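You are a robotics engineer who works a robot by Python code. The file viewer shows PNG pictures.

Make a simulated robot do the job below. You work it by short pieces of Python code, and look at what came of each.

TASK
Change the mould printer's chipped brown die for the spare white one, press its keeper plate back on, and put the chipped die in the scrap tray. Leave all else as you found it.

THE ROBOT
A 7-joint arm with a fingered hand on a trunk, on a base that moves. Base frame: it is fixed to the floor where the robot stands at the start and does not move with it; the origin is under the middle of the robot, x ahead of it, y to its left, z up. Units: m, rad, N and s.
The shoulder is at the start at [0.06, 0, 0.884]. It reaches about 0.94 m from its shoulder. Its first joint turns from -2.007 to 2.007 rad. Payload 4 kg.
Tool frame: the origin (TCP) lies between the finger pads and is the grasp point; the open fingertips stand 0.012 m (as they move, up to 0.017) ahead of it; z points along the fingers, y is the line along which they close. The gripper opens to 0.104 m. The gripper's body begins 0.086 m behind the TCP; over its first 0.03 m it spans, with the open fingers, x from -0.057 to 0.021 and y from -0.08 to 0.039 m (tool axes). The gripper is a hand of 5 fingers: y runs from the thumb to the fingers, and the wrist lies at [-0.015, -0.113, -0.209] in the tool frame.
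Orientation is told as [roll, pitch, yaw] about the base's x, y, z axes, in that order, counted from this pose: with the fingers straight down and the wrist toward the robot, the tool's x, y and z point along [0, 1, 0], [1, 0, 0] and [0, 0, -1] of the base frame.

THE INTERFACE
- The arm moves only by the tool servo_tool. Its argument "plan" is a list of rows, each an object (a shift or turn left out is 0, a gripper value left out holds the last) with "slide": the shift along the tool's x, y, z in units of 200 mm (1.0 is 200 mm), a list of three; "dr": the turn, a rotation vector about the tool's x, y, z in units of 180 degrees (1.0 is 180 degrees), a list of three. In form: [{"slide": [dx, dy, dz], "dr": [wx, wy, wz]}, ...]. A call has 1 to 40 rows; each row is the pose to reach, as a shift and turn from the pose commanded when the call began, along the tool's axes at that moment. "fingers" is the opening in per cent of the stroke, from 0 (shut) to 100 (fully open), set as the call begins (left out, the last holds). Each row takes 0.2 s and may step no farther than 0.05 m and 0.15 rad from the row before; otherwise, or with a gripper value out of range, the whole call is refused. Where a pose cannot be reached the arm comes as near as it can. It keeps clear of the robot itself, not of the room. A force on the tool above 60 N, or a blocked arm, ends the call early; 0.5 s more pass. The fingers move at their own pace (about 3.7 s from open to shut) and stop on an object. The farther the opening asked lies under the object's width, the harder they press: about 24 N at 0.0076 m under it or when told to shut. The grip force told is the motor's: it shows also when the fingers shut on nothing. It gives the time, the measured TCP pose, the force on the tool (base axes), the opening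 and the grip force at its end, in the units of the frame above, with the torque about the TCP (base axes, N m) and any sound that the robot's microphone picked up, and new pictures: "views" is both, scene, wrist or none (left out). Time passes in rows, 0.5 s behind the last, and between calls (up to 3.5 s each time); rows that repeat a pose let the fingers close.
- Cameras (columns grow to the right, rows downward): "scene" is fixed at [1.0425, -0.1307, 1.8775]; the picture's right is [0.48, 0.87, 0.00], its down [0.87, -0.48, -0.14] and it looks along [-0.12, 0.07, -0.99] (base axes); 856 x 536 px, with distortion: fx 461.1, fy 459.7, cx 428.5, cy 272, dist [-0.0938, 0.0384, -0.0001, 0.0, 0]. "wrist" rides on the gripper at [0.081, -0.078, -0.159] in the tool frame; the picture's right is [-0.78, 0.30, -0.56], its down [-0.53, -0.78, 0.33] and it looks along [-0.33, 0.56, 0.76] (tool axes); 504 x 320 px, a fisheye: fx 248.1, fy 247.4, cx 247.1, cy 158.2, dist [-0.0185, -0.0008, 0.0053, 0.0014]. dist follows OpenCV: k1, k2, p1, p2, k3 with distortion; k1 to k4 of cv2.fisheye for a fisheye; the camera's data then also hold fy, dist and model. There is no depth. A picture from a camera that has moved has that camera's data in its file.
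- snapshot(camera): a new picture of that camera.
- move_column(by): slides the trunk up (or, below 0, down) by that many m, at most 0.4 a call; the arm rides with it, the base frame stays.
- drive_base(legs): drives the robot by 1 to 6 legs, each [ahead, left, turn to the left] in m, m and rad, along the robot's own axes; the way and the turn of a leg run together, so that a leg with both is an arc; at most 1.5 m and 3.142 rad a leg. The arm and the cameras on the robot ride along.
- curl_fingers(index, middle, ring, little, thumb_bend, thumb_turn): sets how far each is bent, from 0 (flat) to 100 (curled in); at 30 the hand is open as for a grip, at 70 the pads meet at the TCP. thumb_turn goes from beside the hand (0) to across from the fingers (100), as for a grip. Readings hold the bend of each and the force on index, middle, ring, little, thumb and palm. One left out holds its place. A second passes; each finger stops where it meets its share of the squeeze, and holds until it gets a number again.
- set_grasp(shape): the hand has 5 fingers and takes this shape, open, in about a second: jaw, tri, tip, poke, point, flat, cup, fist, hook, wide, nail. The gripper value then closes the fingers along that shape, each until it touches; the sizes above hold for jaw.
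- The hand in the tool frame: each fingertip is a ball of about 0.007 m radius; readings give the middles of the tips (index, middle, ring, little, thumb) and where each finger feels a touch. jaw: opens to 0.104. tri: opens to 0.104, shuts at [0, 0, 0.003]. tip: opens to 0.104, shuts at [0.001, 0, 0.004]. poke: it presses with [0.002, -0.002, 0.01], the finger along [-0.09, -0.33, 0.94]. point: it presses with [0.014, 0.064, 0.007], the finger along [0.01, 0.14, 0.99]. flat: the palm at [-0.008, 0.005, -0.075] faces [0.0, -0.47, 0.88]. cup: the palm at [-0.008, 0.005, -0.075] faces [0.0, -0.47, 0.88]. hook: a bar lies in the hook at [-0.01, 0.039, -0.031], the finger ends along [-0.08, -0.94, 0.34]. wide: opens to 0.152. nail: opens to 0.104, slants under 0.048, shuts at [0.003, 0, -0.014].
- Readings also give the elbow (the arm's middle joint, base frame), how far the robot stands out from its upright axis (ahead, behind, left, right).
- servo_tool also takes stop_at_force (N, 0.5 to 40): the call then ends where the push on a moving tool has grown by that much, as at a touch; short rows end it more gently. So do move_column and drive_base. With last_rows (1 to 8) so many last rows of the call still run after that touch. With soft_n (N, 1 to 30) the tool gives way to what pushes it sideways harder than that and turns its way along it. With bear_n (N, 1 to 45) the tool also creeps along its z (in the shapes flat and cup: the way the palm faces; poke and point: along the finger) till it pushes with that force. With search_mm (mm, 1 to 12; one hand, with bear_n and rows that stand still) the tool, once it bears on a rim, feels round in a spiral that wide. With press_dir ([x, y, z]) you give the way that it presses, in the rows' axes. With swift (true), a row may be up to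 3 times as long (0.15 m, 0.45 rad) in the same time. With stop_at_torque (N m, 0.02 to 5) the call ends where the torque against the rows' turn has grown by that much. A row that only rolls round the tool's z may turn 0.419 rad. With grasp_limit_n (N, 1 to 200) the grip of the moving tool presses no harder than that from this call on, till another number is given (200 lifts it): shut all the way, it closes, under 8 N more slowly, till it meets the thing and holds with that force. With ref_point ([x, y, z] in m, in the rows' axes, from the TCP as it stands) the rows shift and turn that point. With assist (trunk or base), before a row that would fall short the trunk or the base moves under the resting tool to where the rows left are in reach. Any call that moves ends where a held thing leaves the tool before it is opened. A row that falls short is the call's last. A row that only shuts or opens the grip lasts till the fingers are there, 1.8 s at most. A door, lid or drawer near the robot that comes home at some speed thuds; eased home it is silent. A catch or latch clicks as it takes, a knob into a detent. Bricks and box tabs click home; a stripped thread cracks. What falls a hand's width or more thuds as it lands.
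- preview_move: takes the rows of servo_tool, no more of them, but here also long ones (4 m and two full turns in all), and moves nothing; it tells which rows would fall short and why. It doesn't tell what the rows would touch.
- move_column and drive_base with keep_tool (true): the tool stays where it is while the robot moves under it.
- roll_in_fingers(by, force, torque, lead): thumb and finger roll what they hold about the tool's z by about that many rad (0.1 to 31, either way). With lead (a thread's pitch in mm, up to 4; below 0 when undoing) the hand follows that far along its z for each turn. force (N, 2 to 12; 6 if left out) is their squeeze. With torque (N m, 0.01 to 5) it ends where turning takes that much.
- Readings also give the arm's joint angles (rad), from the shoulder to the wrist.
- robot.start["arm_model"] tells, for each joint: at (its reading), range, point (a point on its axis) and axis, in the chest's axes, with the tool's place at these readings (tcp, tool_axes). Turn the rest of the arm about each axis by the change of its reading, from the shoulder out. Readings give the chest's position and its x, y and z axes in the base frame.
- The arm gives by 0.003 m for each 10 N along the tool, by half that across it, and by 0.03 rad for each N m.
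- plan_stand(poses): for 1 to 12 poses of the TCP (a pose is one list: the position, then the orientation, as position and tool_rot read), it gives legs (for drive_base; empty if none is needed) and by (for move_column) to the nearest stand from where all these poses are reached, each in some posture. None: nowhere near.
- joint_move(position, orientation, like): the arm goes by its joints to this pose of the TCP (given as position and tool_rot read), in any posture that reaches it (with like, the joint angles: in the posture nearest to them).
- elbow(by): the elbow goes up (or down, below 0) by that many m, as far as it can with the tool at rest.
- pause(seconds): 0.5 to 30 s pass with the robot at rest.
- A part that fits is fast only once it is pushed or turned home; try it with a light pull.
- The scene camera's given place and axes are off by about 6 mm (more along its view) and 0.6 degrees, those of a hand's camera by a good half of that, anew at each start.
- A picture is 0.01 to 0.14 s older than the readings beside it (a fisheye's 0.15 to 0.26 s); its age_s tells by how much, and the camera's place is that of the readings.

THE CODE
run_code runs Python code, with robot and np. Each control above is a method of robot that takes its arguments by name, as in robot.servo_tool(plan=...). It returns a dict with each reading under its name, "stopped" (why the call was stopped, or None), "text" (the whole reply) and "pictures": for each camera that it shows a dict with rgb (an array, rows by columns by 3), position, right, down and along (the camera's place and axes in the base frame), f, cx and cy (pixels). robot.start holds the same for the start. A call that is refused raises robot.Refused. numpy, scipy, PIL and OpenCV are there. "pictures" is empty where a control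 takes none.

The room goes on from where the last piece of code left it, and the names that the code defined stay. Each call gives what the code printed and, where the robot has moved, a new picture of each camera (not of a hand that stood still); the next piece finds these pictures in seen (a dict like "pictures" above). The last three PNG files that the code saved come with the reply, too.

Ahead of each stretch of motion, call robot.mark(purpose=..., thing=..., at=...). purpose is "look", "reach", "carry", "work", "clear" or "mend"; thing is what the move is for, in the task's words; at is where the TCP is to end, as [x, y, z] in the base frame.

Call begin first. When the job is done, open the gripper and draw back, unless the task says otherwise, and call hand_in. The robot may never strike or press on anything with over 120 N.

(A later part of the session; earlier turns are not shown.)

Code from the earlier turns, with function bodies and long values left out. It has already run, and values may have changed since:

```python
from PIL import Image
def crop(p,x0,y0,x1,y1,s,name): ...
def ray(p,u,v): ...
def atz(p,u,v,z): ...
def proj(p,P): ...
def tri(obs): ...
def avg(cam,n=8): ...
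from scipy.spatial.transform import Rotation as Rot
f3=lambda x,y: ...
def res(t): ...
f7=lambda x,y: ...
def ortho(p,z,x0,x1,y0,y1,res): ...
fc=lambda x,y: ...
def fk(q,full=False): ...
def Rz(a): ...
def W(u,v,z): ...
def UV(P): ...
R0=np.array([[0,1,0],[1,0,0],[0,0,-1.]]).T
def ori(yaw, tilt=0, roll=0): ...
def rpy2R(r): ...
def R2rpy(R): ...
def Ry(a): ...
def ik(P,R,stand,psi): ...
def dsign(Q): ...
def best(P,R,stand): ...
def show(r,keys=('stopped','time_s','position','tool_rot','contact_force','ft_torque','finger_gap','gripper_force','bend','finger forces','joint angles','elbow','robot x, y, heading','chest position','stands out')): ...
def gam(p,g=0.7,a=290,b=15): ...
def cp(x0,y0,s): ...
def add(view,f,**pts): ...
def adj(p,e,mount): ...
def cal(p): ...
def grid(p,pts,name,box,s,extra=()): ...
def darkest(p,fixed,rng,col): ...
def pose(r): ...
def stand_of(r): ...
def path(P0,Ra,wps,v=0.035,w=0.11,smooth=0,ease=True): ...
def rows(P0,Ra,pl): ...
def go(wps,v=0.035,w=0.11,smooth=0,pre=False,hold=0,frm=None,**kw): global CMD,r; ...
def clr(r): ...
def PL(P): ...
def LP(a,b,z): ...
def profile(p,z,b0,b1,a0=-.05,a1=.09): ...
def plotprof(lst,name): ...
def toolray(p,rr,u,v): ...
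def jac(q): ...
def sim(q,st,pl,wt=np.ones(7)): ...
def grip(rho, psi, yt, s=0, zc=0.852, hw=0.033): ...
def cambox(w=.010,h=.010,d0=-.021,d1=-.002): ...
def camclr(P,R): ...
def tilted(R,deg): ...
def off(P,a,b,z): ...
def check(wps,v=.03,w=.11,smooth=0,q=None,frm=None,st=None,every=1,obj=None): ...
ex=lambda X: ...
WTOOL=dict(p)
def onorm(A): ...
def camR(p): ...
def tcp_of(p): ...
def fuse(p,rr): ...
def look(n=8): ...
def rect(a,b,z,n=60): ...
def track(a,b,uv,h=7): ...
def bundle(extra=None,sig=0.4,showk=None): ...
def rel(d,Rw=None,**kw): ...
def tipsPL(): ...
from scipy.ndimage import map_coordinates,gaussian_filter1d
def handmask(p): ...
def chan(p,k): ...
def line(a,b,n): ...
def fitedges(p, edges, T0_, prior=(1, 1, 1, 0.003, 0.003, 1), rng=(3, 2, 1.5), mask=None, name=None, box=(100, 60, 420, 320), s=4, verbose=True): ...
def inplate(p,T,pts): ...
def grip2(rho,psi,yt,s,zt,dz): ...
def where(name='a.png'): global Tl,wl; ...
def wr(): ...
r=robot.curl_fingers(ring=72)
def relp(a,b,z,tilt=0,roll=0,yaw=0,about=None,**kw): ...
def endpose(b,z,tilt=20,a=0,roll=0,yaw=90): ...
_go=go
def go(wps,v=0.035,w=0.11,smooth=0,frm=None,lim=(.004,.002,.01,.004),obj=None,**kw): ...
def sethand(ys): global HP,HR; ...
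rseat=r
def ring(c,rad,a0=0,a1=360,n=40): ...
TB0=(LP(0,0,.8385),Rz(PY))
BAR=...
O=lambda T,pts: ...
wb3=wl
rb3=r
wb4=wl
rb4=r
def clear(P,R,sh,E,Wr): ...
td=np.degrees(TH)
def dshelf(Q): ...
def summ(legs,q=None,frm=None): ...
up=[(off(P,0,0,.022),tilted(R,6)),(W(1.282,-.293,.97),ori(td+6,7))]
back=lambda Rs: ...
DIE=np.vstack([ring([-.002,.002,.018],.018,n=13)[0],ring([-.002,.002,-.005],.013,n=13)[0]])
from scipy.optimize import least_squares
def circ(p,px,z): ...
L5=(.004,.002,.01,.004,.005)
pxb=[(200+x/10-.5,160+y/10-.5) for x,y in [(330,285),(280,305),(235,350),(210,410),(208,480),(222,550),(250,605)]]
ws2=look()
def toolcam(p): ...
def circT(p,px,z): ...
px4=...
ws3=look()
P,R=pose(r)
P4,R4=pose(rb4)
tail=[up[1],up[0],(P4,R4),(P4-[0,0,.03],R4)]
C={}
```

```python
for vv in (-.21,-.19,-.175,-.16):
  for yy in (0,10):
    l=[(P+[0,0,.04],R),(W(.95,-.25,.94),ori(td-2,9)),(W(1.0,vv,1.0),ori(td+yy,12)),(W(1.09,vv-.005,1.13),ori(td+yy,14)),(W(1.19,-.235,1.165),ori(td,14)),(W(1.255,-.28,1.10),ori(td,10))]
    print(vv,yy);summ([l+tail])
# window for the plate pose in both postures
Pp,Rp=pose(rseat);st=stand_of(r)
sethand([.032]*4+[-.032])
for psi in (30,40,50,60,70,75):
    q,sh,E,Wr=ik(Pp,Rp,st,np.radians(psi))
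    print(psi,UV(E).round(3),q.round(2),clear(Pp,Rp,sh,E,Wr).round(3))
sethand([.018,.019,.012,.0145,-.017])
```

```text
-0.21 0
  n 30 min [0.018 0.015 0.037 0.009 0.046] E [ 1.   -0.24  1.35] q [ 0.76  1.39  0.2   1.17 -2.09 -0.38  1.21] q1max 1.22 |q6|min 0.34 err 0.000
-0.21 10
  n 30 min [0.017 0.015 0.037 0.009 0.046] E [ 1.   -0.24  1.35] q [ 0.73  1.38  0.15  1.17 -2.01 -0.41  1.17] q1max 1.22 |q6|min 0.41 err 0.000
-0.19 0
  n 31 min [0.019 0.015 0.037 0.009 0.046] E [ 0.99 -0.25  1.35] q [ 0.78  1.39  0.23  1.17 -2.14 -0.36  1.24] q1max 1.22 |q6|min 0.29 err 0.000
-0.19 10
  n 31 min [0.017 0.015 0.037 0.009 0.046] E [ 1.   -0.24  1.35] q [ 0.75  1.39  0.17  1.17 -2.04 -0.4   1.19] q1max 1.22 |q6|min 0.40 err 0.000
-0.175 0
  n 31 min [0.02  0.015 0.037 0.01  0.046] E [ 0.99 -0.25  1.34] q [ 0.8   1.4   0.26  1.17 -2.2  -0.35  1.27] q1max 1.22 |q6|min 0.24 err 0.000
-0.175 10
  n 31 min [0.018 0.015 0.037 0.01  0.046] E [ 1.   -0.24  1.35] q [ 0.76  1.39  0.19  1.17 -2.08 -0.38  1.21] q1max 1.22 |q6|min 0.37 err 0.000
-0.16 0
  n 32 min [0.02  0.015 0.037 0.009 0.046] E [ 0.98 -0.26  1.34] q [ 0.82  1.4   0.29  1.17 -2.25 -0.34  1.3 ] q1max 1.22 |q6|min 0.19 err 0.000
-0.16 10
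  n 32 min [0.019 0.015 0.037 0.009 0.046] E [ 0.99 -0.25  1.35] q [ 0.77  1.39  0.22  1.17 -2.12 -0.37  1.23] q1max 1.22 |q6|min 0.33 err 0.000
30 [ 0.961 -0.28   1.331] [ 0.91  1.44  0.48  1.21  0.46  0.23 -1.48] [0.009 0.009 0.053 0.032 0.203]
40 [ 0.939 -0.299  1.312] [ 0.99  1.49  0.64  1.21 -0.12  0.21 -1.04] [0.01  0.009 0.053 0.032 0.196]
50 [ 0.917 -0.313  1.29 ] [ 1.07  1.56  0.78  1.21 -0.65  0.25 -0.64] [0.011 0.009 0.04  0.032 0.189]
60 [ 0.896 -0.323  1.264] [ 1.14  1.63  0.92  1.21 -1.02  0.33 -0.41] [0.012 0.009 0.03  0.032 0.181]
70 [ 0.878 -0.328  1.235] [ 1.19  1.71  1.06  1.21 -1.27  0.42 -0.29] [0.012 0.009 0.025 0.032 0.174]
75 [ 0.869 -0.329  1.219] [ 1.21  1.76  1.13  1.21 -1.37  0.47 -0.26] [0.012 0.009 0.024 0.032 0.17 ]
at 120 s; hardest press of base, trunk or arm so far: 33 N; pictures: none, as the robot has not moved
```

```python
def rt(vv,yy): return [(P+[0,0,.04],R),(W(.95,-.285,.95),ori(td+(yy-10)/2,8)),(W(1.01,vv,1.03),ori(td+yy,12)),(W(1.09,vv,1.13),ori(td+yy*.8,14)),(W(1.19,-.26,1.165),ori(td+yy*.3,14)),(W(1.255,-.285,1.10),ori(td,10))]
for vv in (-.27,-.24):
  for yy in (-10,-15,-20,-25,-30,-35):
    print(vv,yy,end='');summ([rt(vv,yy)+tail])
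```

```text
-0.27 -10  n 29 min [0.017 0.015 0.037 0.009 0.061] E [ 1.   -0.24  1.35] q [ 0.74  1.39  0.17  1.17 -2.04 -0.4   1.19] q1max 1.22 |q6|min 0.39 err 0.000
-0.27 -15  n 29 min [0.018 0.015 0.037 0.009 0.061] E [ 1.   -0.24  1.35] q [ 0.76  1.39  0.2   1.17 -2.09 -0.38  1.21] q1max 1.22 |q6|min 0.32 err 0.000
-0.27 -20  n 29 min [0.019 0.015 0.037 0.009 0.06 ] E [ 0.99 -0.25  1.35] q [ 0.79  1.4   0.24  1.17 -2.15 -0.36  1.25] q1max 1.22 |q6|min 0.25 err 0.000
-0.27 -25  n 29 min [0.02  0.015 0.037 0.009 0.059] E [ 0.99 -0.25  1.34] q [ 0.81  1.4   0.28  1.17 -2.22 -0.34  1.28] q1max 1.22 |q6|min 0.17 err 0.000
-0.27 -30  n 29 min [0.026 0.015 0.023 0.009 0.059] E [ 0.88 -0.33  1.24] q [ 1.18  1.69  1.02  1.17 -1.11  0.4  -0.49] q1max 1.56 |q6|min 0.11 err 0.000
-0.27 -35  n 30 min [0.026 0.015 0.026 0.009 0.058] E [ 0.89 -0.33  1.26] q [ 1.15  1.65  0.96  1.17 -1.    0.36 -0.55] q1max 1.44 |q6|min 0.02 err 0.000
-0.24 -10  n 30 min [0.018 0.015 0.036 0.009 0.061] E [ 1.   -0.24  1.35] q [ 0.76  1.39  0.2   1.17 -2.09 -0.38  1.21] q1max 1.22 |q6|min 0.32 err 0.000
-0.24 -15  n 30 min [0.019 0.015 0.036 0.009 0.061] E [ 0.99 -0.25  1.35] q [ 0.78  1.4   0.24  1.17 -2.15 -0.36  1.24] q1max 1.22 |q6|min 0.25 err 0.000
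-0.24 -20  n 30 min [0.02  0.015 0.036 0.009 0.06 ] E [ 0.99 -0.26  1.34] q [ 0.81  1.4   0.28  1.17 -2.22 -0.34  1.28] q1max 1.22 |q6|min 0.16 err 0.000
-0.24 -25  n 30 min [0.026 0.015 0.023 0.009 0.059] E [ 0.88 -0.33  1.24] q [ 1.18  1.7   1.04  1.17 -1.14  0.41 -0.48] q1max 1.57 |q6|min 0.11 err 0.000
-0.24 -30  n 30 min [0.026 0.015 0.025 0.009 0.059] E [ 0.89 -0.33  1.25] q [ 1.16  1.66  0.97  1.17 -1.02  0.37 -0.54] q1max 1.45 |q6|min 0.08 err 0.000
-0.24 -35  n 30 min [0.026 0.015 0.029 0.009 0.058] E [ 0.9  -0.32  1.27] q [ 1.13  1.62  0.91  1.17 -0.89  0.34 -0.61] q1max 1.31 |q6|min 0.04 err 0.000
at 120 s; hardest press of base, trunk or arm so far: 33 N; pictures: none, as the robot has not moved
```

```python
Pb,Rb=pose(rb3)
l=rt(-.24,-33)+[up[1],up[0],(P4,R4),(Pb+[0,0,.013],Rb)]
_go(l,v=.03,w=.08,smooth=1.2,pre=True)
pv=robot.preview_move(plan=rows(P,R,path(P,R,l,.03,.08,1.2)))
assert 'every row' in pv['text']
robot.mark(purpose='carry',thing='spare white die',at=[round(float(x),3) for x in Pb])
go(l,v=.03,w=.08,smooth=1.2,obj=DIE,lim=L5,hold=1)
wp1=look();rp1=r
Image.fromarray(gam(wp1)).resize((1512,960),Image.BICUBIC).save('w.png')
crop(gam(wp1),200,160,290,250,10,'a.png')
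```

```text
29 every row is in reach
fingertips at the last pose, as now bent (base frame): [[1.326, -0.113, 0.86], [1.332, -0.129, 0.86], [1.332, -0.147, 0.864], [1.339, -0.159, 0.876], [1.296, -0.13, 0.862]]
min clearances [0.025 0.015 0.027 0.011 0.059] rows 29
obj [0.038 0.055 0.087]
stopped: None | time_s: 126.5 | position: [1.3129, -0.1242, 0.8634] | tool_rot: [0.002, -0.006, 0.342] | contact_force: [0.0, 0.0, 0.0] | ft_torque: [0.03, -0.01, -0.02] | finger_gap: 0.0198 | gripper_force: 8.4 | bend: [63.0, 62.0, 67.0, 67.0, 62.0, 100.0] | finger forces: [4.8, 1.4, 0.0, 0.0, 6.4, 0.0] | joint angles: [1.147, 1.583, 0.901, 1.216, -0.89, 0.33, -0.583] | elbow: [0.9295, -0.2086, 1.2812] | robot x, y, heading: [0.6841, 0.0821, 0.135] | chest position: [0.6857, 0.079, 1.2839] | stands out: [0.656, 0.276, 0.276, 0.39]
  * touch [[0.0031, 0.0116, 0.0042], [-0.0078, 0.0122, 0.0045], None, None, [-0.0002, -0.0119, 0.0029]]
  * joints allow a turn about the tool's z of [2.793, -1.222]
  * hardest press of base, trunk or arm so far 33 N
uv [ 1.287  -0.2878  0.8634] err [ 0.0001  0.0009 -0.0022] [ 0.    -0.     0.001] elbow uv [ 0.896  -0.3235  1.2812] clear [0.0253 0.0187 0.0295 0.0222 0.1882]
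cam-vs-tcp [-0.0007  0.0009  0.0006]
at 126 s; hardest press of base, trunk or arm so far: 33 N; pictures: scene, wrist, w.png, a.png
```

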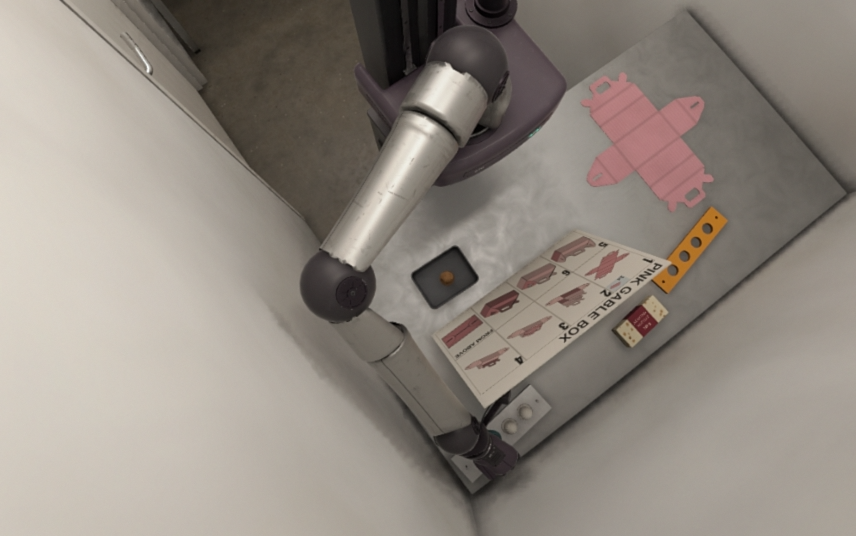

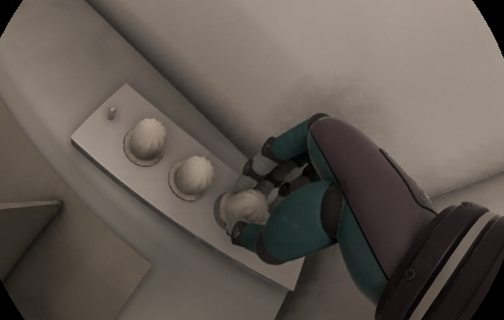

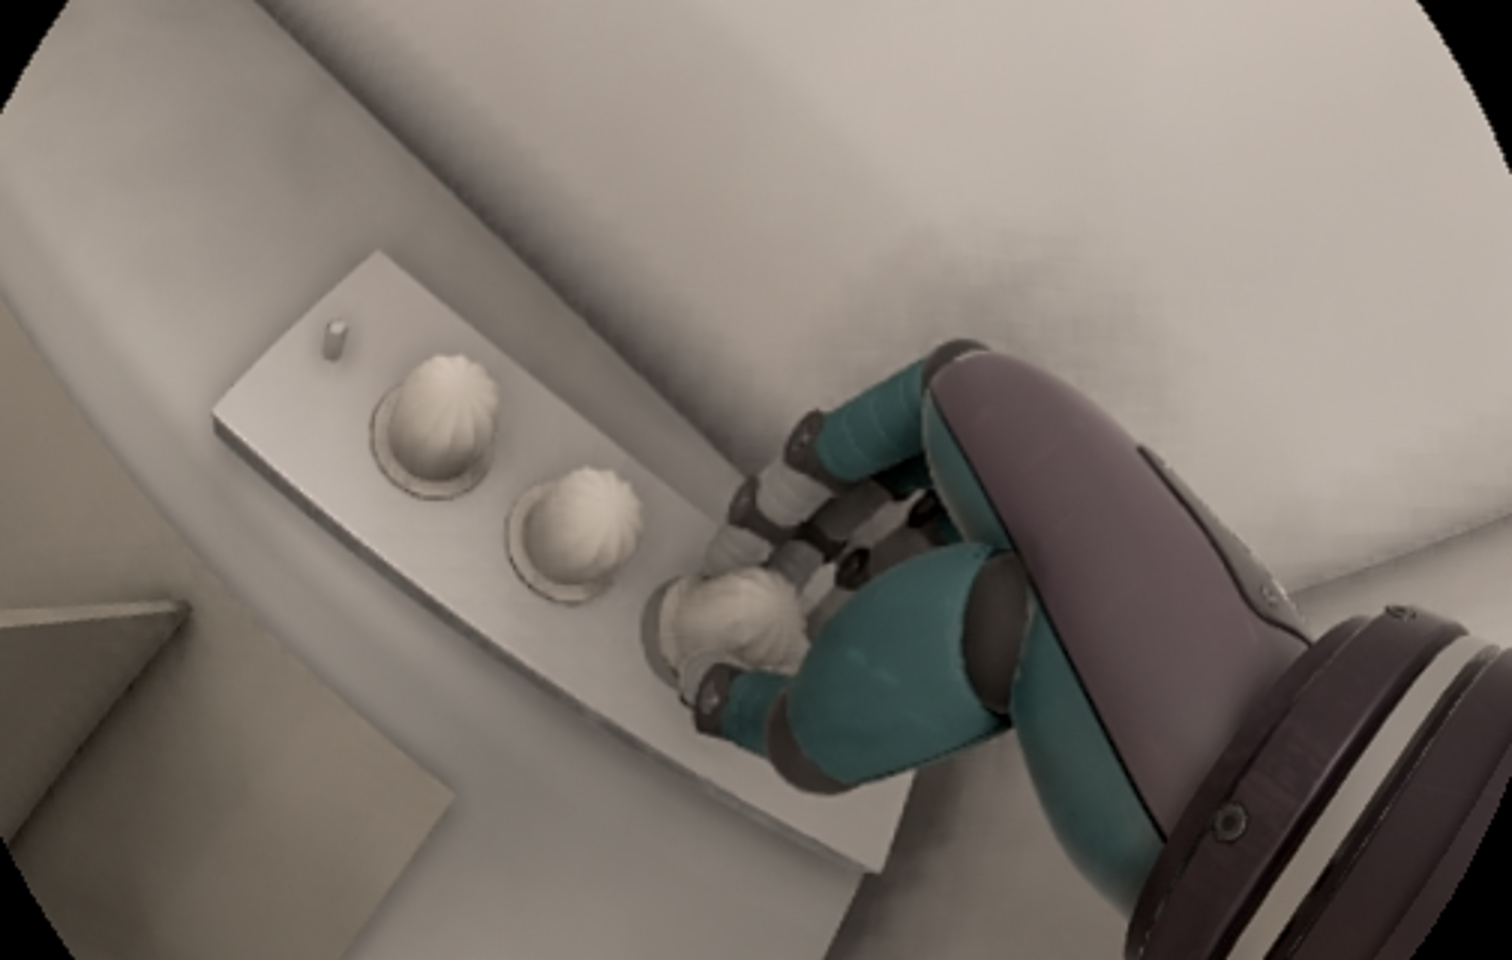

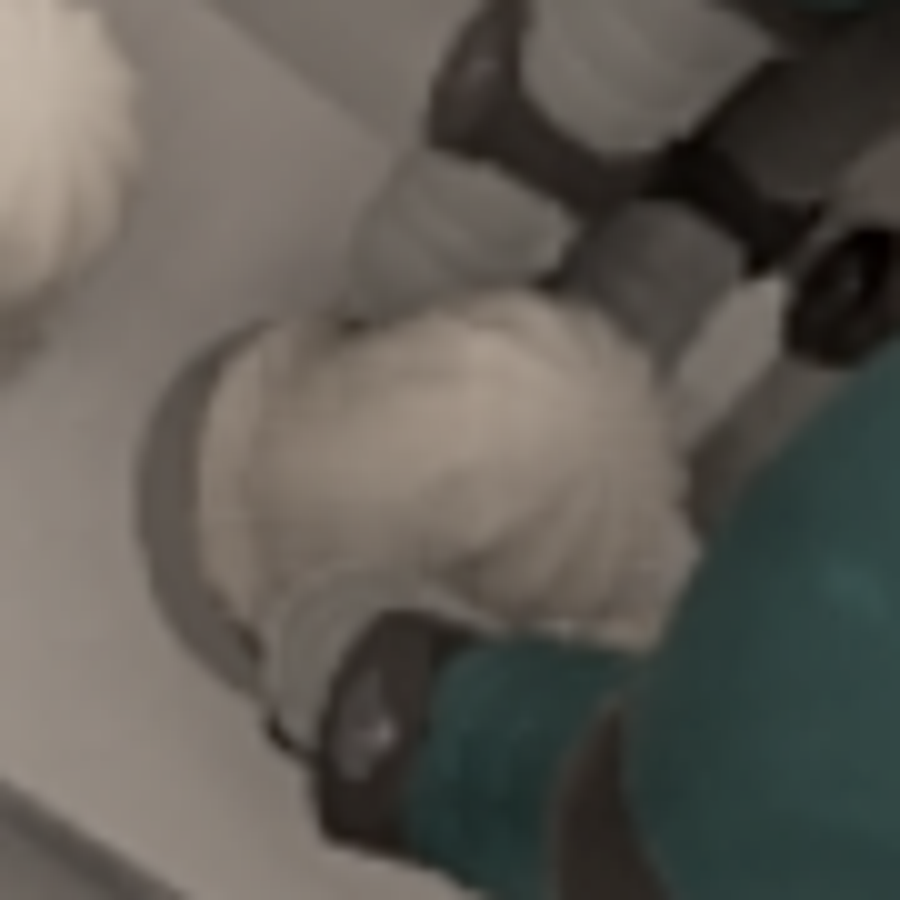

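```python
print(TB0,[(len(e[0]),e[2],e[3]) for e in BAR])
def barT(p,rr,name=None,T=None,E=None):
    P,R=pose(rr);T=T or TB0
    T0_=(R.T@(T[0]-P),R.T@T[1])
    return fitedges(toolcam(p),E or BAR,T0_,mask=handmask(cal(p)),name=name,box=(60,70,320,310))
Ts={}
for k,p,rr in [('b3',wb3,rb3),('b4',wb4,rb4),('p1',wp1,rp1)]:
    T=barT(p,rr,'a.png');Ts[k]=T;print(k,'pocket in tool',(T[0]+T[1]@[0,-.0231,0]).round(4),np.degrees(Rot.from_matrix(R0@T[1]).as_rotvec()).round(2))
def circF(p,px,z,rad):
    q=toolcam(p);Q=np.array([atz(q,u,v,z)[:2] for u,v in px]);s=least_squares(lambda x:np.linalg.norm(Q-x,axis=1)-rad,[-.002,.002]);return s.x.round(4),np.abs(s.fun).max().round(4)
cv=lambda L:[(200+x/10-.5,160+y/10-.5) for x,y in L]
print('brown',circF(wb3,pxb,.0141,.0171))
pw=cv([(300,313),(260,335),(222,378),(200,440),(197,500),(207,565),(235,615)])
for z in (.014,.015,.016):print('white',z,circF(wp1,pw,z,.0171))
pk=cv([(260,322),(205,350),(160,405),(138,470),(140,540),(160,605),(200,660),(250,695)])
zz=(Ts['p1'][0]+Ts['p1'][1]@[0,-.0231,0])[2]
print('pocket',circT(wp1,pk,zz))
pk4=cv([(200,358),(130,362),(80,400),(45,465),(38,540),(55,615),(100,685),(170,730),(230,738)])
print('pocket b4',circT(wb4,pk4,(Ts['b4'][0]+Ts['b4'][1]@[0,-.0231,0])[2]))
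```

```text
(array([ 1.3109, -0.105 ,  0.8385]), array([[ 0.9729, -0.2314,  0.    ],
       [ 0.2314,  0.9729,  0.    ],
       [ 0.    ,  0.    ,  1.    ]])) [(70, 'L', -1), (50, 'L', -1), (24, 'L', -1), (12, 'L', -1)]
fit [-0.0028  0.0008  0.0025  0.0022 -0.0021 -0.0008] [(69, -0.01), (47, -0.0), (24, 0.0), (12, 0.09)]
b3 pocket in tool [-0.0023 -0.0004  0.0116] [-0.02  0.21 -6.21]
fit [-0.0008  0.0014  0.0036  0.003  -0.0019 -0.0007] [(70, -0.01), (50, -0.05), (24, 0.0), (12, 0.1)]
b4 pocket in tool [-0.0019 -0.0006  0.0407] [ 0.03  0.22 -6.2 ]
fit [-0.0017  0.0001 -0.0008  0.0019 -0.002   0.0006] [(69, -0.02), (47, -0.0), (24, 0.0), (12, 0.09)]
p1 pocket in tool [-0.004   0.0002  0.0258] [-0.03  0.22 -6.19]
brown (array([-0.0029,  0.0016]), np.float64(0.0002))
white 0.014 (array([-0.0028, -0.0006]), np.float64(0.0002))
white 0.015 (array([-0.0032, -0.0001]), np.float64(0.0002))
white 0.016 (array([-0.0036,  0.0003]), np.float64(0.0002))
pocket (array([-0.0034,  0.0007,  0.0258]), np.float64(0.01745222882795175), np.float64(0.00015368368501652782))
pocket b4 (array([-0.0016, -0.0005,  0.0407]), np.float64(0.01773280901847526), np.float64(0.00044561885995210784))
at 126 s; hardest press of base, trunk or arm so far: 33 N; pictures: a.png
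```

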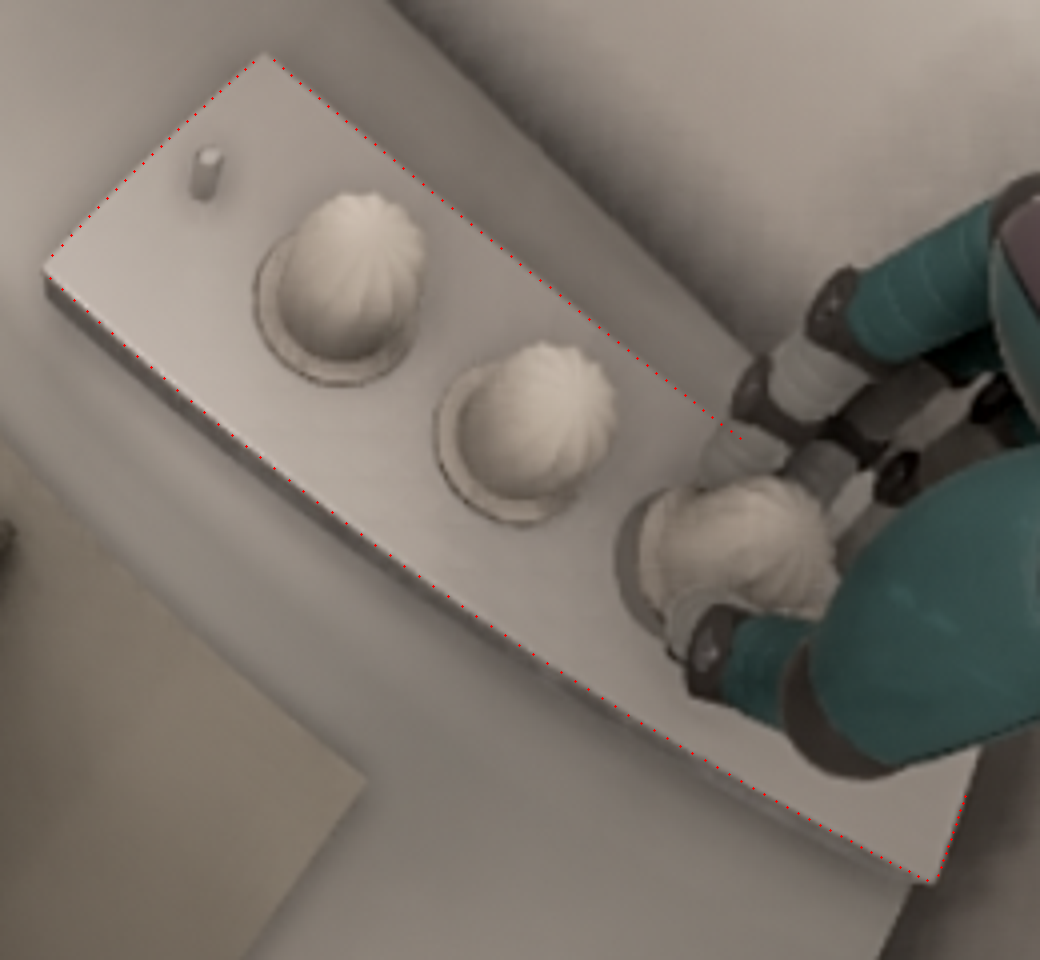

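```python
P,R=pose(r)
go([(P+R@[-.0012,.002,.006],R),(P+R@[-.0012,.002,.016],R)],v=.0025,lim=L5,stop_at_force=2,hold=1)
wp2=look();rp2=r
crop(gam(wp2),200,160,290,250,10,'a.png')
T=barT(wp2,rp2,'b.png');print('pocket in tool',(T[0]+T[1]@[0,-.0231,0]).round(4))
```

```text
min clearances [0.026 0.016 0.028 0.023 0.182] rows 8
stopped: stopped in row 6: the force on the tool changed by as much as was asked; the commanded pose now lies on the row's line, as far along as the tool got | time_s: 128.2 | position: [1.3144, -0.1243, 0.8575] | tool_rot: [0.002, -0.006, 0.342] | contact_force: [-0.7, 0.3, 0.8] | ft_torque: [-0.02, 0.01, 0.0] | finger_gap: 0.0198 | gripper_force: 7.9 | bend: [63.0, 62.0, 67.0, 67.0, 62.0, 100.0] | finger forces: [5.3, 1.4, 0.1, 0.0, 6.4, 0.0] | joint angles: [1.141, 1.606, 0.902, 1.19, -0.888, 0.332, -0.599] | elbow: [0.9273, -0.2073, 1.272] | robot x, y, heading: [0.6841, 0.0821, 0.135] | chest position: [0.6857, 0.0791, 1.2838] | stands out: [0.658, 0.276, 0.276, 0.389]
  * touch [[0.0029, 0.0121, 0.0042], [-0.008, 0.0122, 0.0043], None, None, [-0.0001, -0.0118, 0.0028]]
  * joints allow a turn about the tool's z of [2.793, -1.047]
  * hardest press of base, trunk or arm so far 33 N
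  * stopped in row 6 the force on the tool changed by as much as was asked; the commanded pose now lies on the row's line, as far along as the tool got
uv [ 1.2885 -0.2881  0.8575] err [-0.0009  0.0003  0.0101] [0. 0. 0.] elbow uv [ 0.894  -0.3219  1.272 ] clear [0.0262 0.0173 0.0311 0.0265 0.1827]
cam-vs-tcp [-0.0004 -0.0008 -0.0023]
fit [-0.0019  0.0012  0.0041  0.0016 -0.0007 -0.0004] [(70, -0.0), (48, -0.0), (24, 0.02), (12, 0.05)]
pocket in tool [-0.0023 -0.0012  0.0149]
at 128 s; hardest press of base, trunk or arm so far: 33 N; pictures: scene, wrist, a.png, b.png
```

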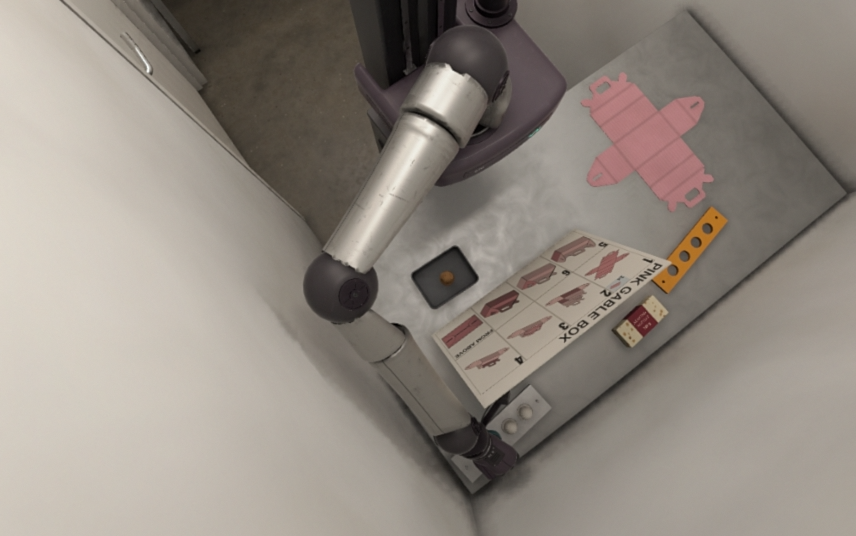

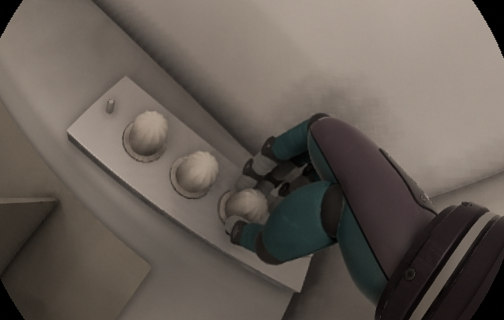

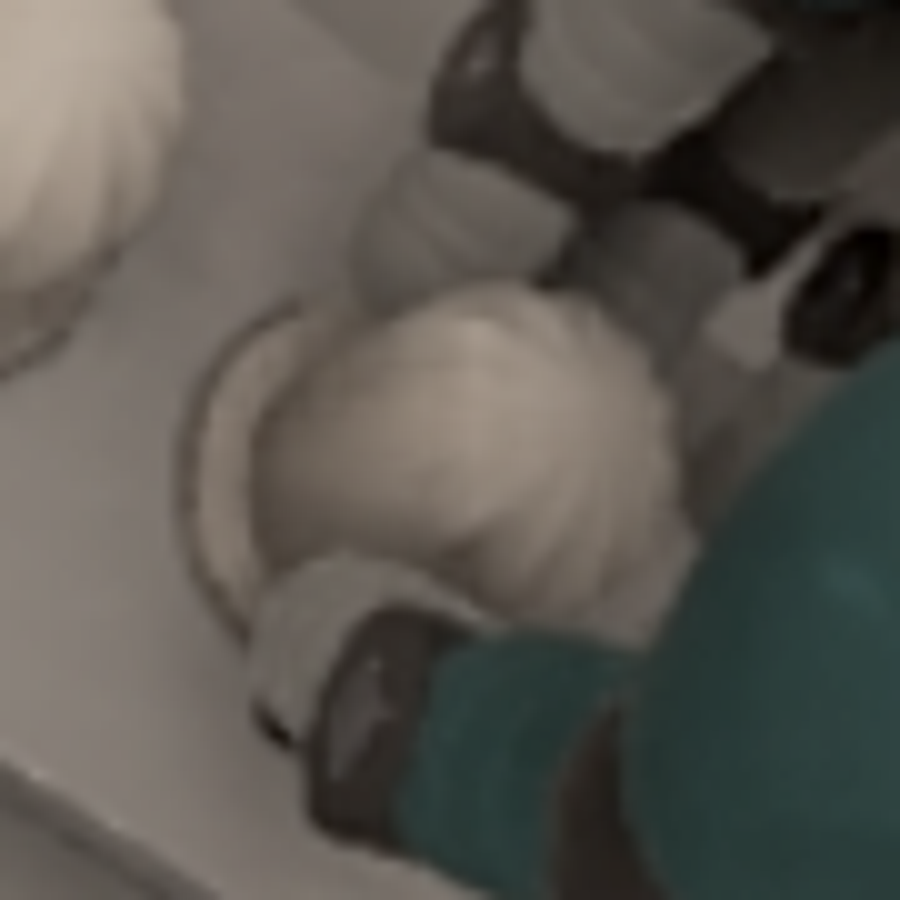

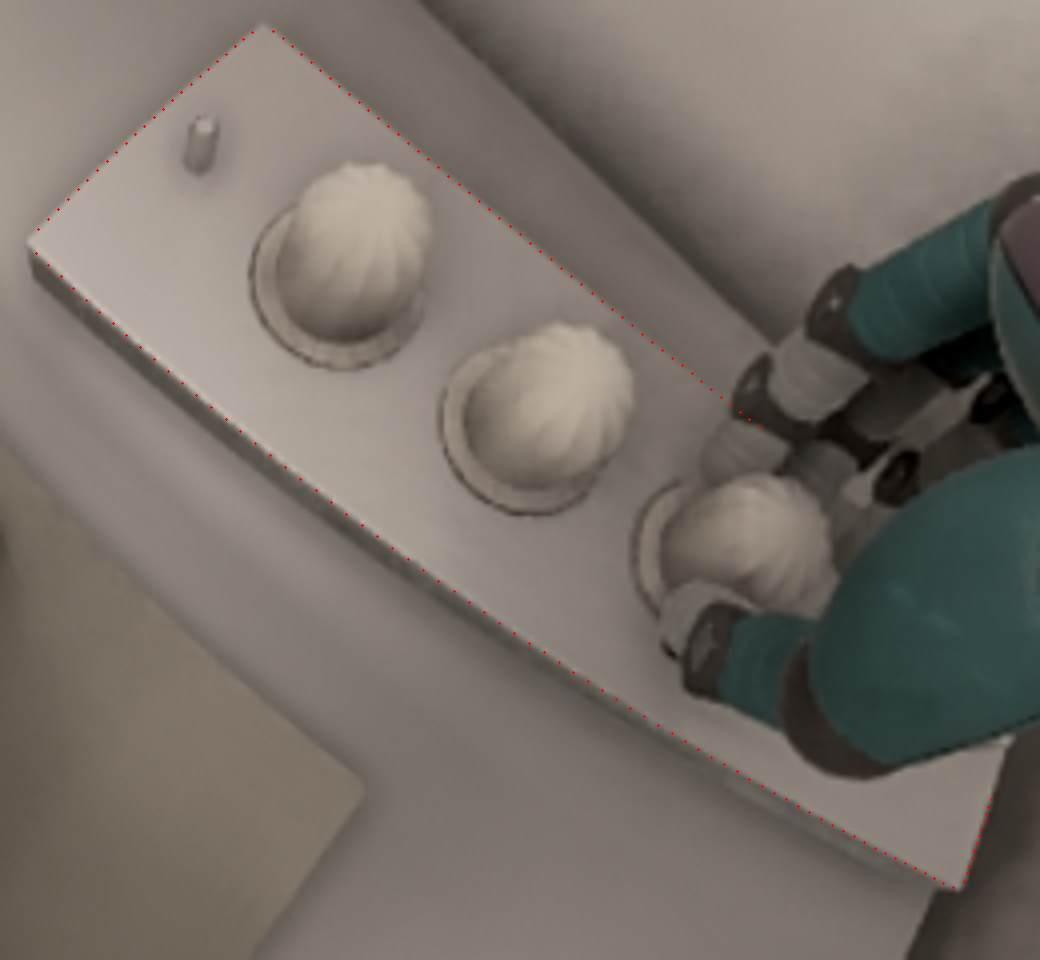

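```python
def polar(p,c,Rm,a0=0,a1=360,r0=.011,r1=.021):
    q=toolcam(p);A=np.radians(np.arange(a0,a1,.5));Rr=np.arange(r0,r1,.00005)
    X=c+(Rr[:,None,None]*np.stack([np.cos(A),np.sin(A),0*A],1)[None])@Rm.T
    uv=proj(q,X.reshape(-1,3));I=p['f64'].mean(2)
    im=map_coordinates(I,[uv[:,1],uv[:,0]],order=3).reshape(len(Rr),len(A))
    im=np.clip((im-40)*2,0,255).astype(np.uint8);im=np.dstack([im]*3)
    for rr_ in (.013,.017,.018): im[int((rr_-r0)/.00005),::8]=(255,0,0)
    im[::6,::180]=(0,0,255)
    return im
ims=[]
for p,T_,b in [(wp2,T,.0231),(wp2,T,-.0231),(wb3,Ts['b3'],-.0231),(wp1,Ts['p1'],-.0231),(wb4,Ts['b4'],-.0231)]:
    ims.append(polar(p,T_[0]+T_[1]@[0,b,0],T_[1]));ims.append(np.zeros((4,720,3),np.uint8))
Image.fromarray(np.vstack(ims)).resize((1440,1020)).save('a.png')
im=np.dstack([gam(wp2)[...,0],gam(ws3)[...,1],gam(ws3)[...,2]]);crop(im,200,160,290,250,10,'b.png')
```

```text
at 128 s; hardest press of base, trunk or arm so far: 33 N; pictures: a.png, b.png
```

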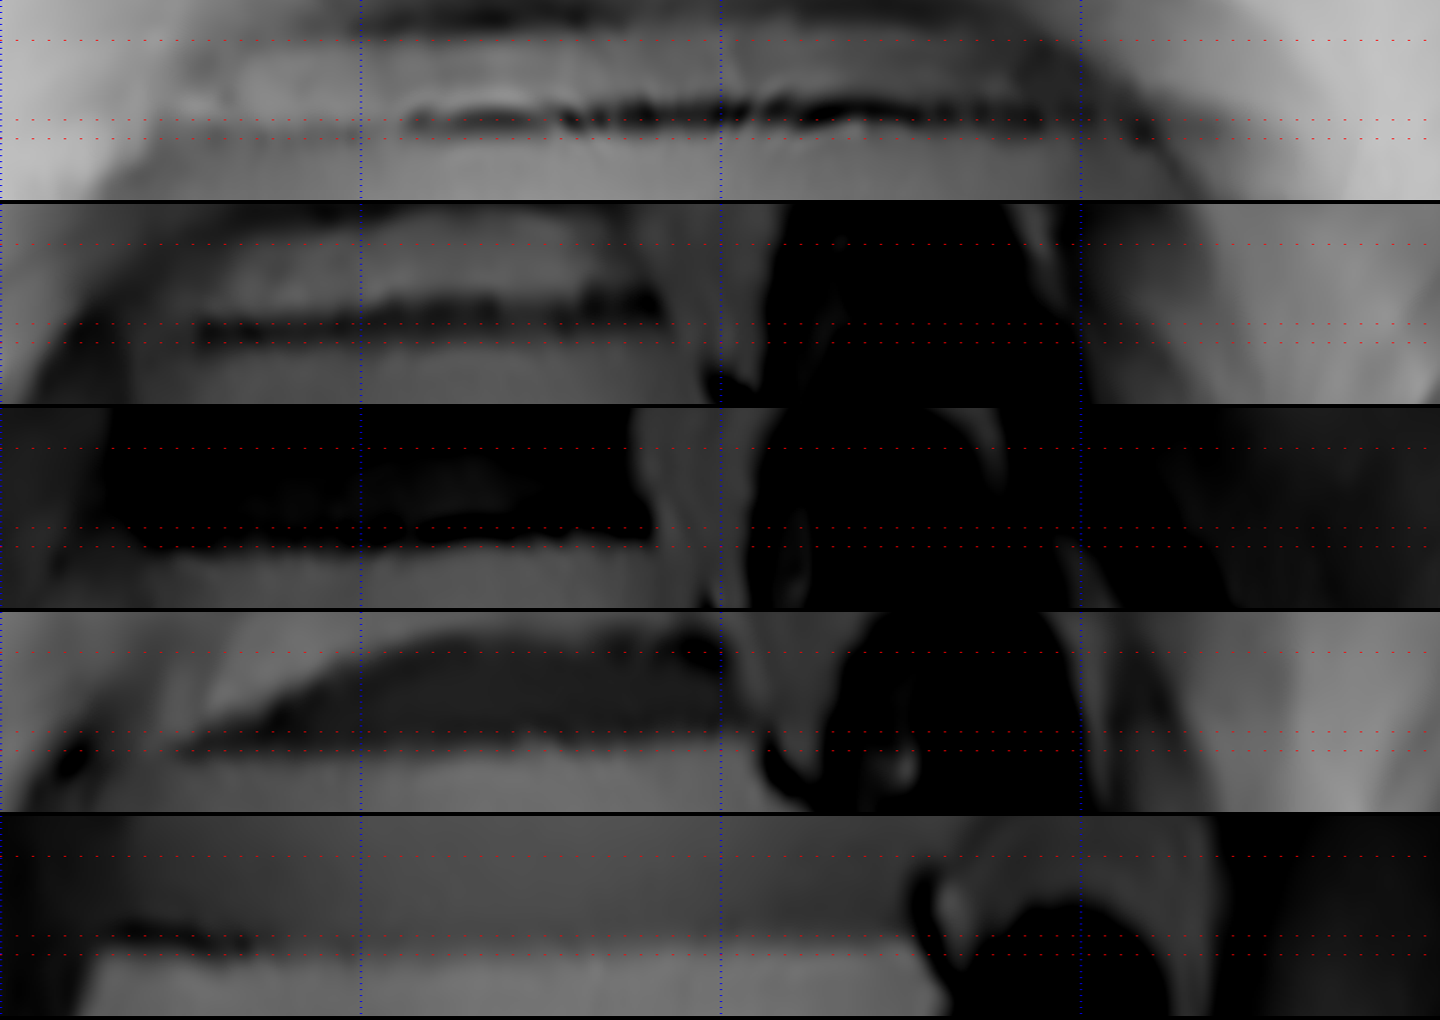

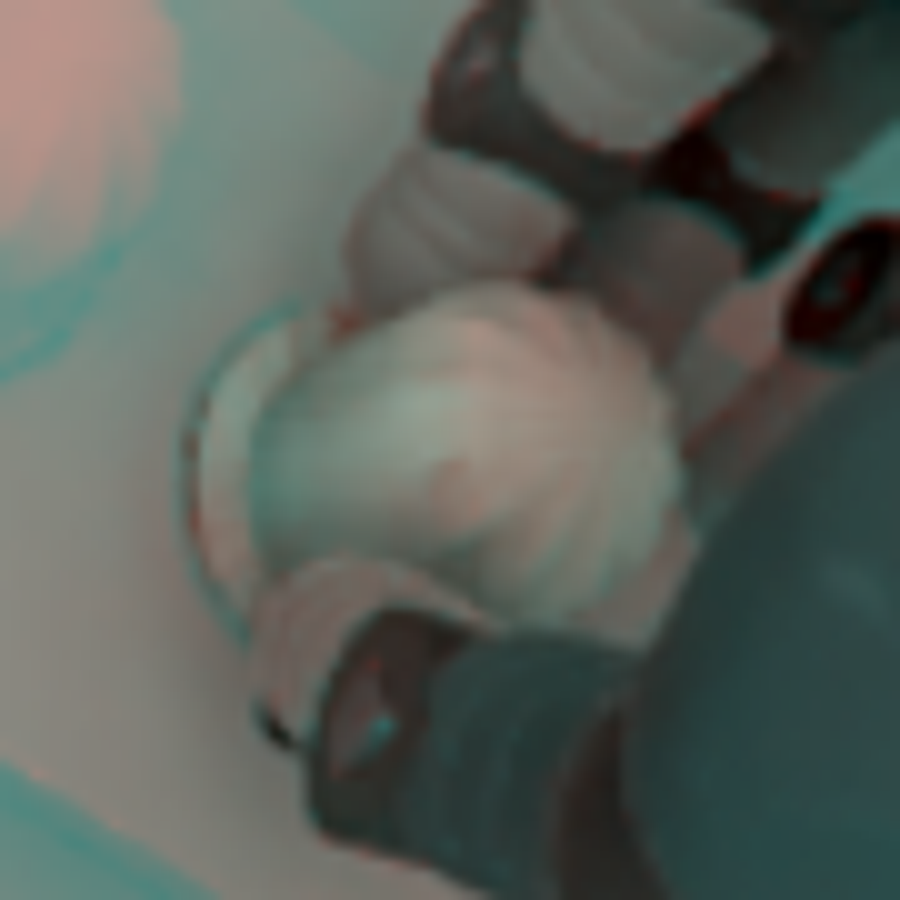

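```python
P,R=pose(r)
go([(P+R@[.0005,-.0001,.001],R),(P+R@[.0005,-.0001,.003],R)],v=.0012,lim=L5,hold=3)
wp3=look();rp3=r
crop(gam(wp3),200,160,290,250,10,'a.png')
T3=barT(wp3,rp3);print('pocket in tool',(T3[0]+T3[1]@[0,-.0231,0]).round(4))
ims=[]
for p,T_,b in [(wp3,T3,.0231),(wp3,T3,-.0231),(wp2,T,-.0231)]:
    ims.append(polar(p,T_[0]+T_[1]@[0,b,0],T_[1]));ims.append(np.zeros((4,720,3),np.uint8))
Image.fromarray(np.vstack(ims)).resize((1440,612)).save('b.png')
```

```text
min clearances [0.026 0.017 0.029 0.027 0.185] rows 4
stopped: None | time_s: 130.0 | position: [1.3138, -0.1252, 0.8535] | tool_rot: [0.004, -0.007, 0.342] | contact_force: [-1.5, 2.0, 3.6] | ft_torque: [-0.02, -0.01, -0.04] | finger_gap: 0.02 | gripper_force: 7.6 | bend: [63.0, 62.0, 67.0, 67.0, 62.0, 100.0] | finger forces: [5.5, 1.9, 0.0, 0.1, 7.6, 0.0] | joint angles: [1.14, 1.611, 0.902, 1.185, -0.887, 0.332, -0.604] | elbow: [0.9311, -0.2088, 1.2695] | robot x, y, heading: [0.6841, 0.0821, 0.135] | chest position: [0.6852, 0.0795, 1.2838] | stands out: [0.658, 0.276, 0.276, 0.388]
  * mean force [-0.97, 2.38, 3.8]
  * touch [[0.0038, 0.0119, 0.0046], [-0.0081, 0.0116, 0.0041], None, None, [0.0, -0.0113, 0.0037]]
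  * joints allow a turn about the tool's z of [2.793, -1.047]
  * hardest press of base, trunk or arm so far 33 N
uv [ 1.2877 -0.2889  0.8535] err [-0.0004 -0.0013 -0.001 ] [ 0.0022 -0.0003  0.    ] elbow uv [ 0.8976 -0.3239  1.2695] clear [0.0274 0.018  0.0291 0.0278 0.1844]
cam-vs-tcp [-0.0007 -0.      0.0001]
fit [-0.0028  0.0002  0.0012  0.0023 -0.0017  0.0001] [(70, -0.0), (45, 0.01), (24, -0.01), (12, 0.04)]
pocket in tool [-0.0026 -0.0014  0.0139]
at 130 s; hardest press of base, trunk or arm so far: 33 N; pictures: scene, wrist, a.png, b.png
```

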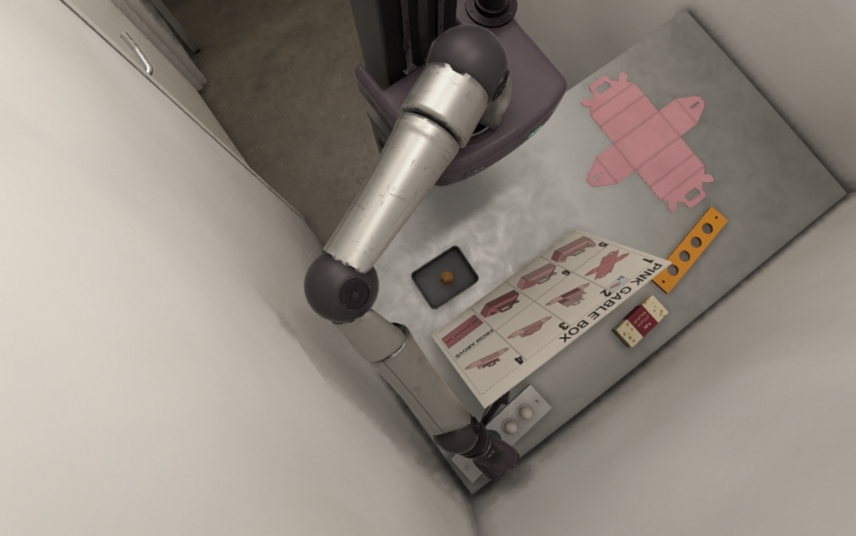

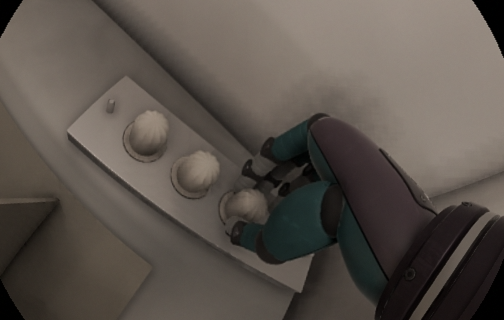

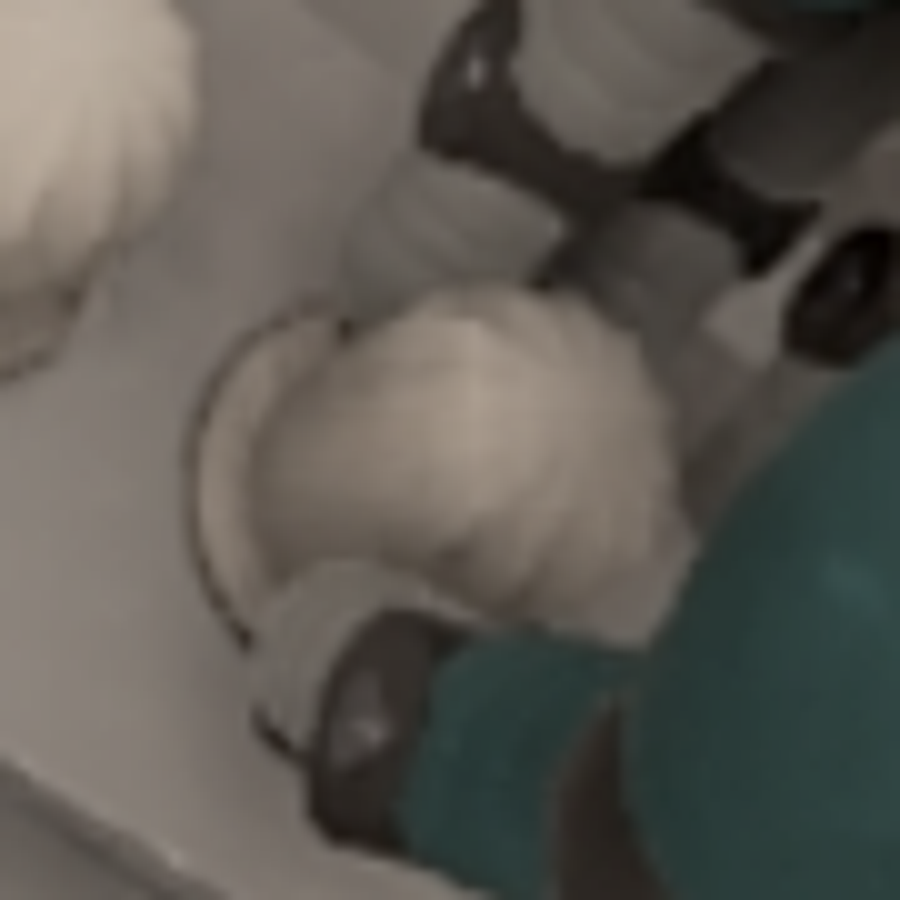

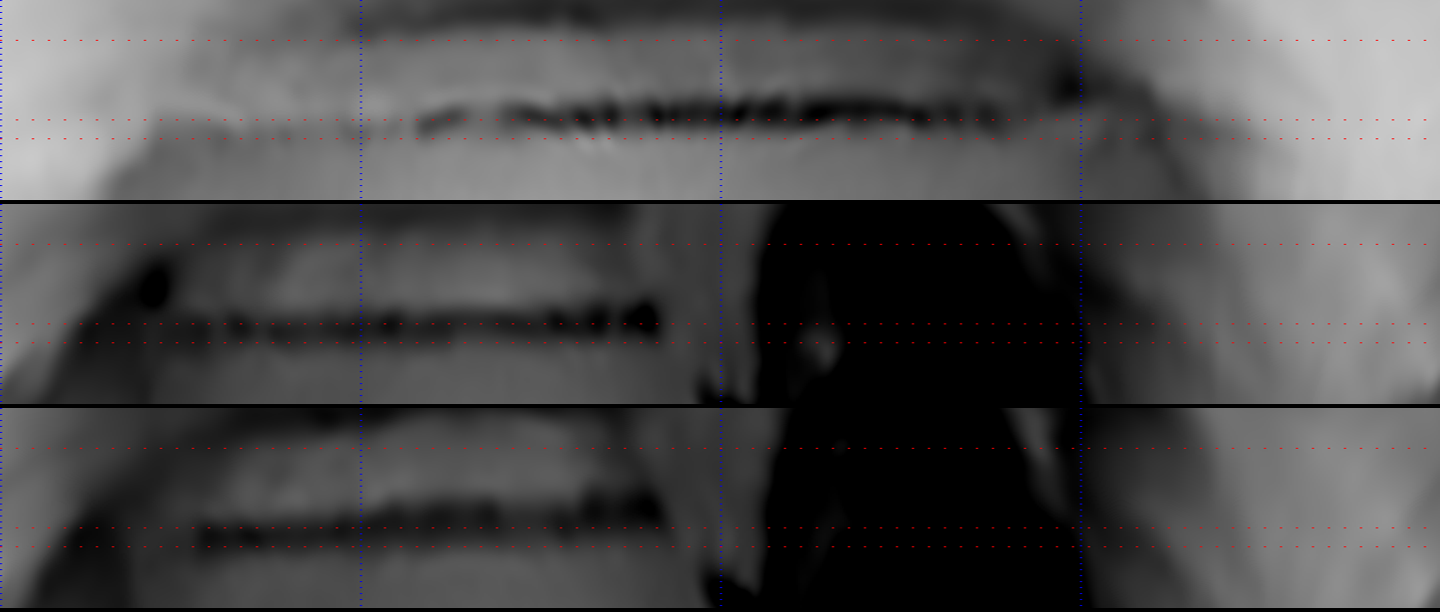

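```python
P,R=pose(r)
robot.mark(purpose='clear',thing='spare white die',at=[round(float(x),3) for x in P+[0,0,.035]])
sethand([.029]*4+[-.029])
go([(P+R@[.0005,0,-.001],R)],fingers=42,lim=L5,hold=2)
go([(P+[0,0,.034],R)],v=.015,lim=L5,frm=CMD,hold=1)
wp4=look();rp4=r
crop(gam(wp4),100,100,290,250,7,'a.png')
T4=barT(wp4,rp4);print('pocket in tool',(T4[0]+T4[1]@[0,-.0231,0]).round(4))
ims=[]
for p,T_,b in [(wp4,T4,.0694),(wp4,T4,.0231),(wp4,T4,-.0231),(wb4,Ts['b4'],-.0231)]:
    ims.append(polar(p,T_[0]+T_[1]@[0,b,0],T_[1]));ims.append(np.zeros((4,720,3),np.uint8))
Image.fromarray(np.vstack(ims)).resize((1440,816)).save('b.png')
```

```text
min clearances [0.027 0.012 0.029 0.027 0.184] rows 1
stopped: None | time_s: 131.3 | position: [1.313, -0.1244, 0.8532] | tool_rot: [-0.001, -0.006, 0.341] | contact_force: [0.0, -0.3, 1.0] | ft_torque: [-0.04, 0.03, 0.03] | finger_gap: 0.0443 | gripper_force: 0.0 | bend: [53.0, 53.0, 53.0, 53.0, 52.0, 100.0] | finger forces: [0.0, 0.0, 0.1, 0.0, 0.1, 0.1] | joint angles: [1.141, 1.613, 0.901, 1.189, -0.888, 0.328, -0.604] | elbow: [0.9303, -0.2099, 1.2708] | robot x, y, heading: [0.6841, 0.0821, 0.135] | chest position: [0.6857, 0.079, 1.2838] | stands out: [0.666, 0.276, 0.276, 0.389]
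  * mean force [0.08, 0.18, 0.47]
  * joints allow a turn about the tool's z of [2.793, -1.047]
  * hardest press of base, trunk or arm so far 33 N
uv [ 1.2871 -0.288   0.8532] err [-0.0006  0.0003 -0.0013] [-0.005  -0.0007 -0.001 ] elbow uv [ 0.8967 -0.3248  1.2708] clear [0.0256 0.0121 0.0282 0.0275 0.1855]
min clearances [0.025 0.011 0.026 0.01  0.187] rows 4
stopped: None | time_s: 132.6 | position: [1.3139, -0.1236, 0.8862] | tool_rot: [-0.001, -0.006, 0.341] | contact_force: [-0.4, 0.0, 0.1] | ft_torque: [-0.05, -0.01, -0.02] | finger_gap: 0.0443 | gripper_force: 0.1 | bend: [53.0, 53.0, 53.0, 53.0, 52.0, 100.0] | finger forces: [0.0, 0.1, 0.0, 0.0, 0.0, 0.1] | joint angles: [1.15, 1.534, 0.901, 1.244, -0.867, 0.342, -0.567] | elbow: [0.9239, -0.2108, 1.2974] | robot x, y, heading: [0.6841, 0.0821, 0.135] | chest position: [0.6857, 0.0791, 1.2838] | stands out: [0.667, 0.276, 0.276, 0.39]
  * joints allow a turn about the tool's z of [2.793, -1.222]
  * hardest press of base, trunk or arm so far 33 N
uv [ 1.288  -0.2873  0.8862] err [ 0.0001  0.0016 -0.0013] [-0.005  -0.0007 -0.001 ] elbow uv [ 0.8902 -0.3249  1.2974] clear [0.0227 0.0112 0.0281 0.0116 0.1947]
cam-vs-tcp [ 0.     -0.0005 -0.0012]
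fit [-0.0023  0.0016  0.0033 -0.0001  0.0002  0.0004] [(70, 0.0), (50, -0.0), (24, 0.0), (10, -0.01)]
pocket in tool [-0.0026 -0.0015  0.0444]
at 133 s; hardest press of base, trunk or arm so far: 33 N; pictures: scene, wrist, a.png, b.png
```

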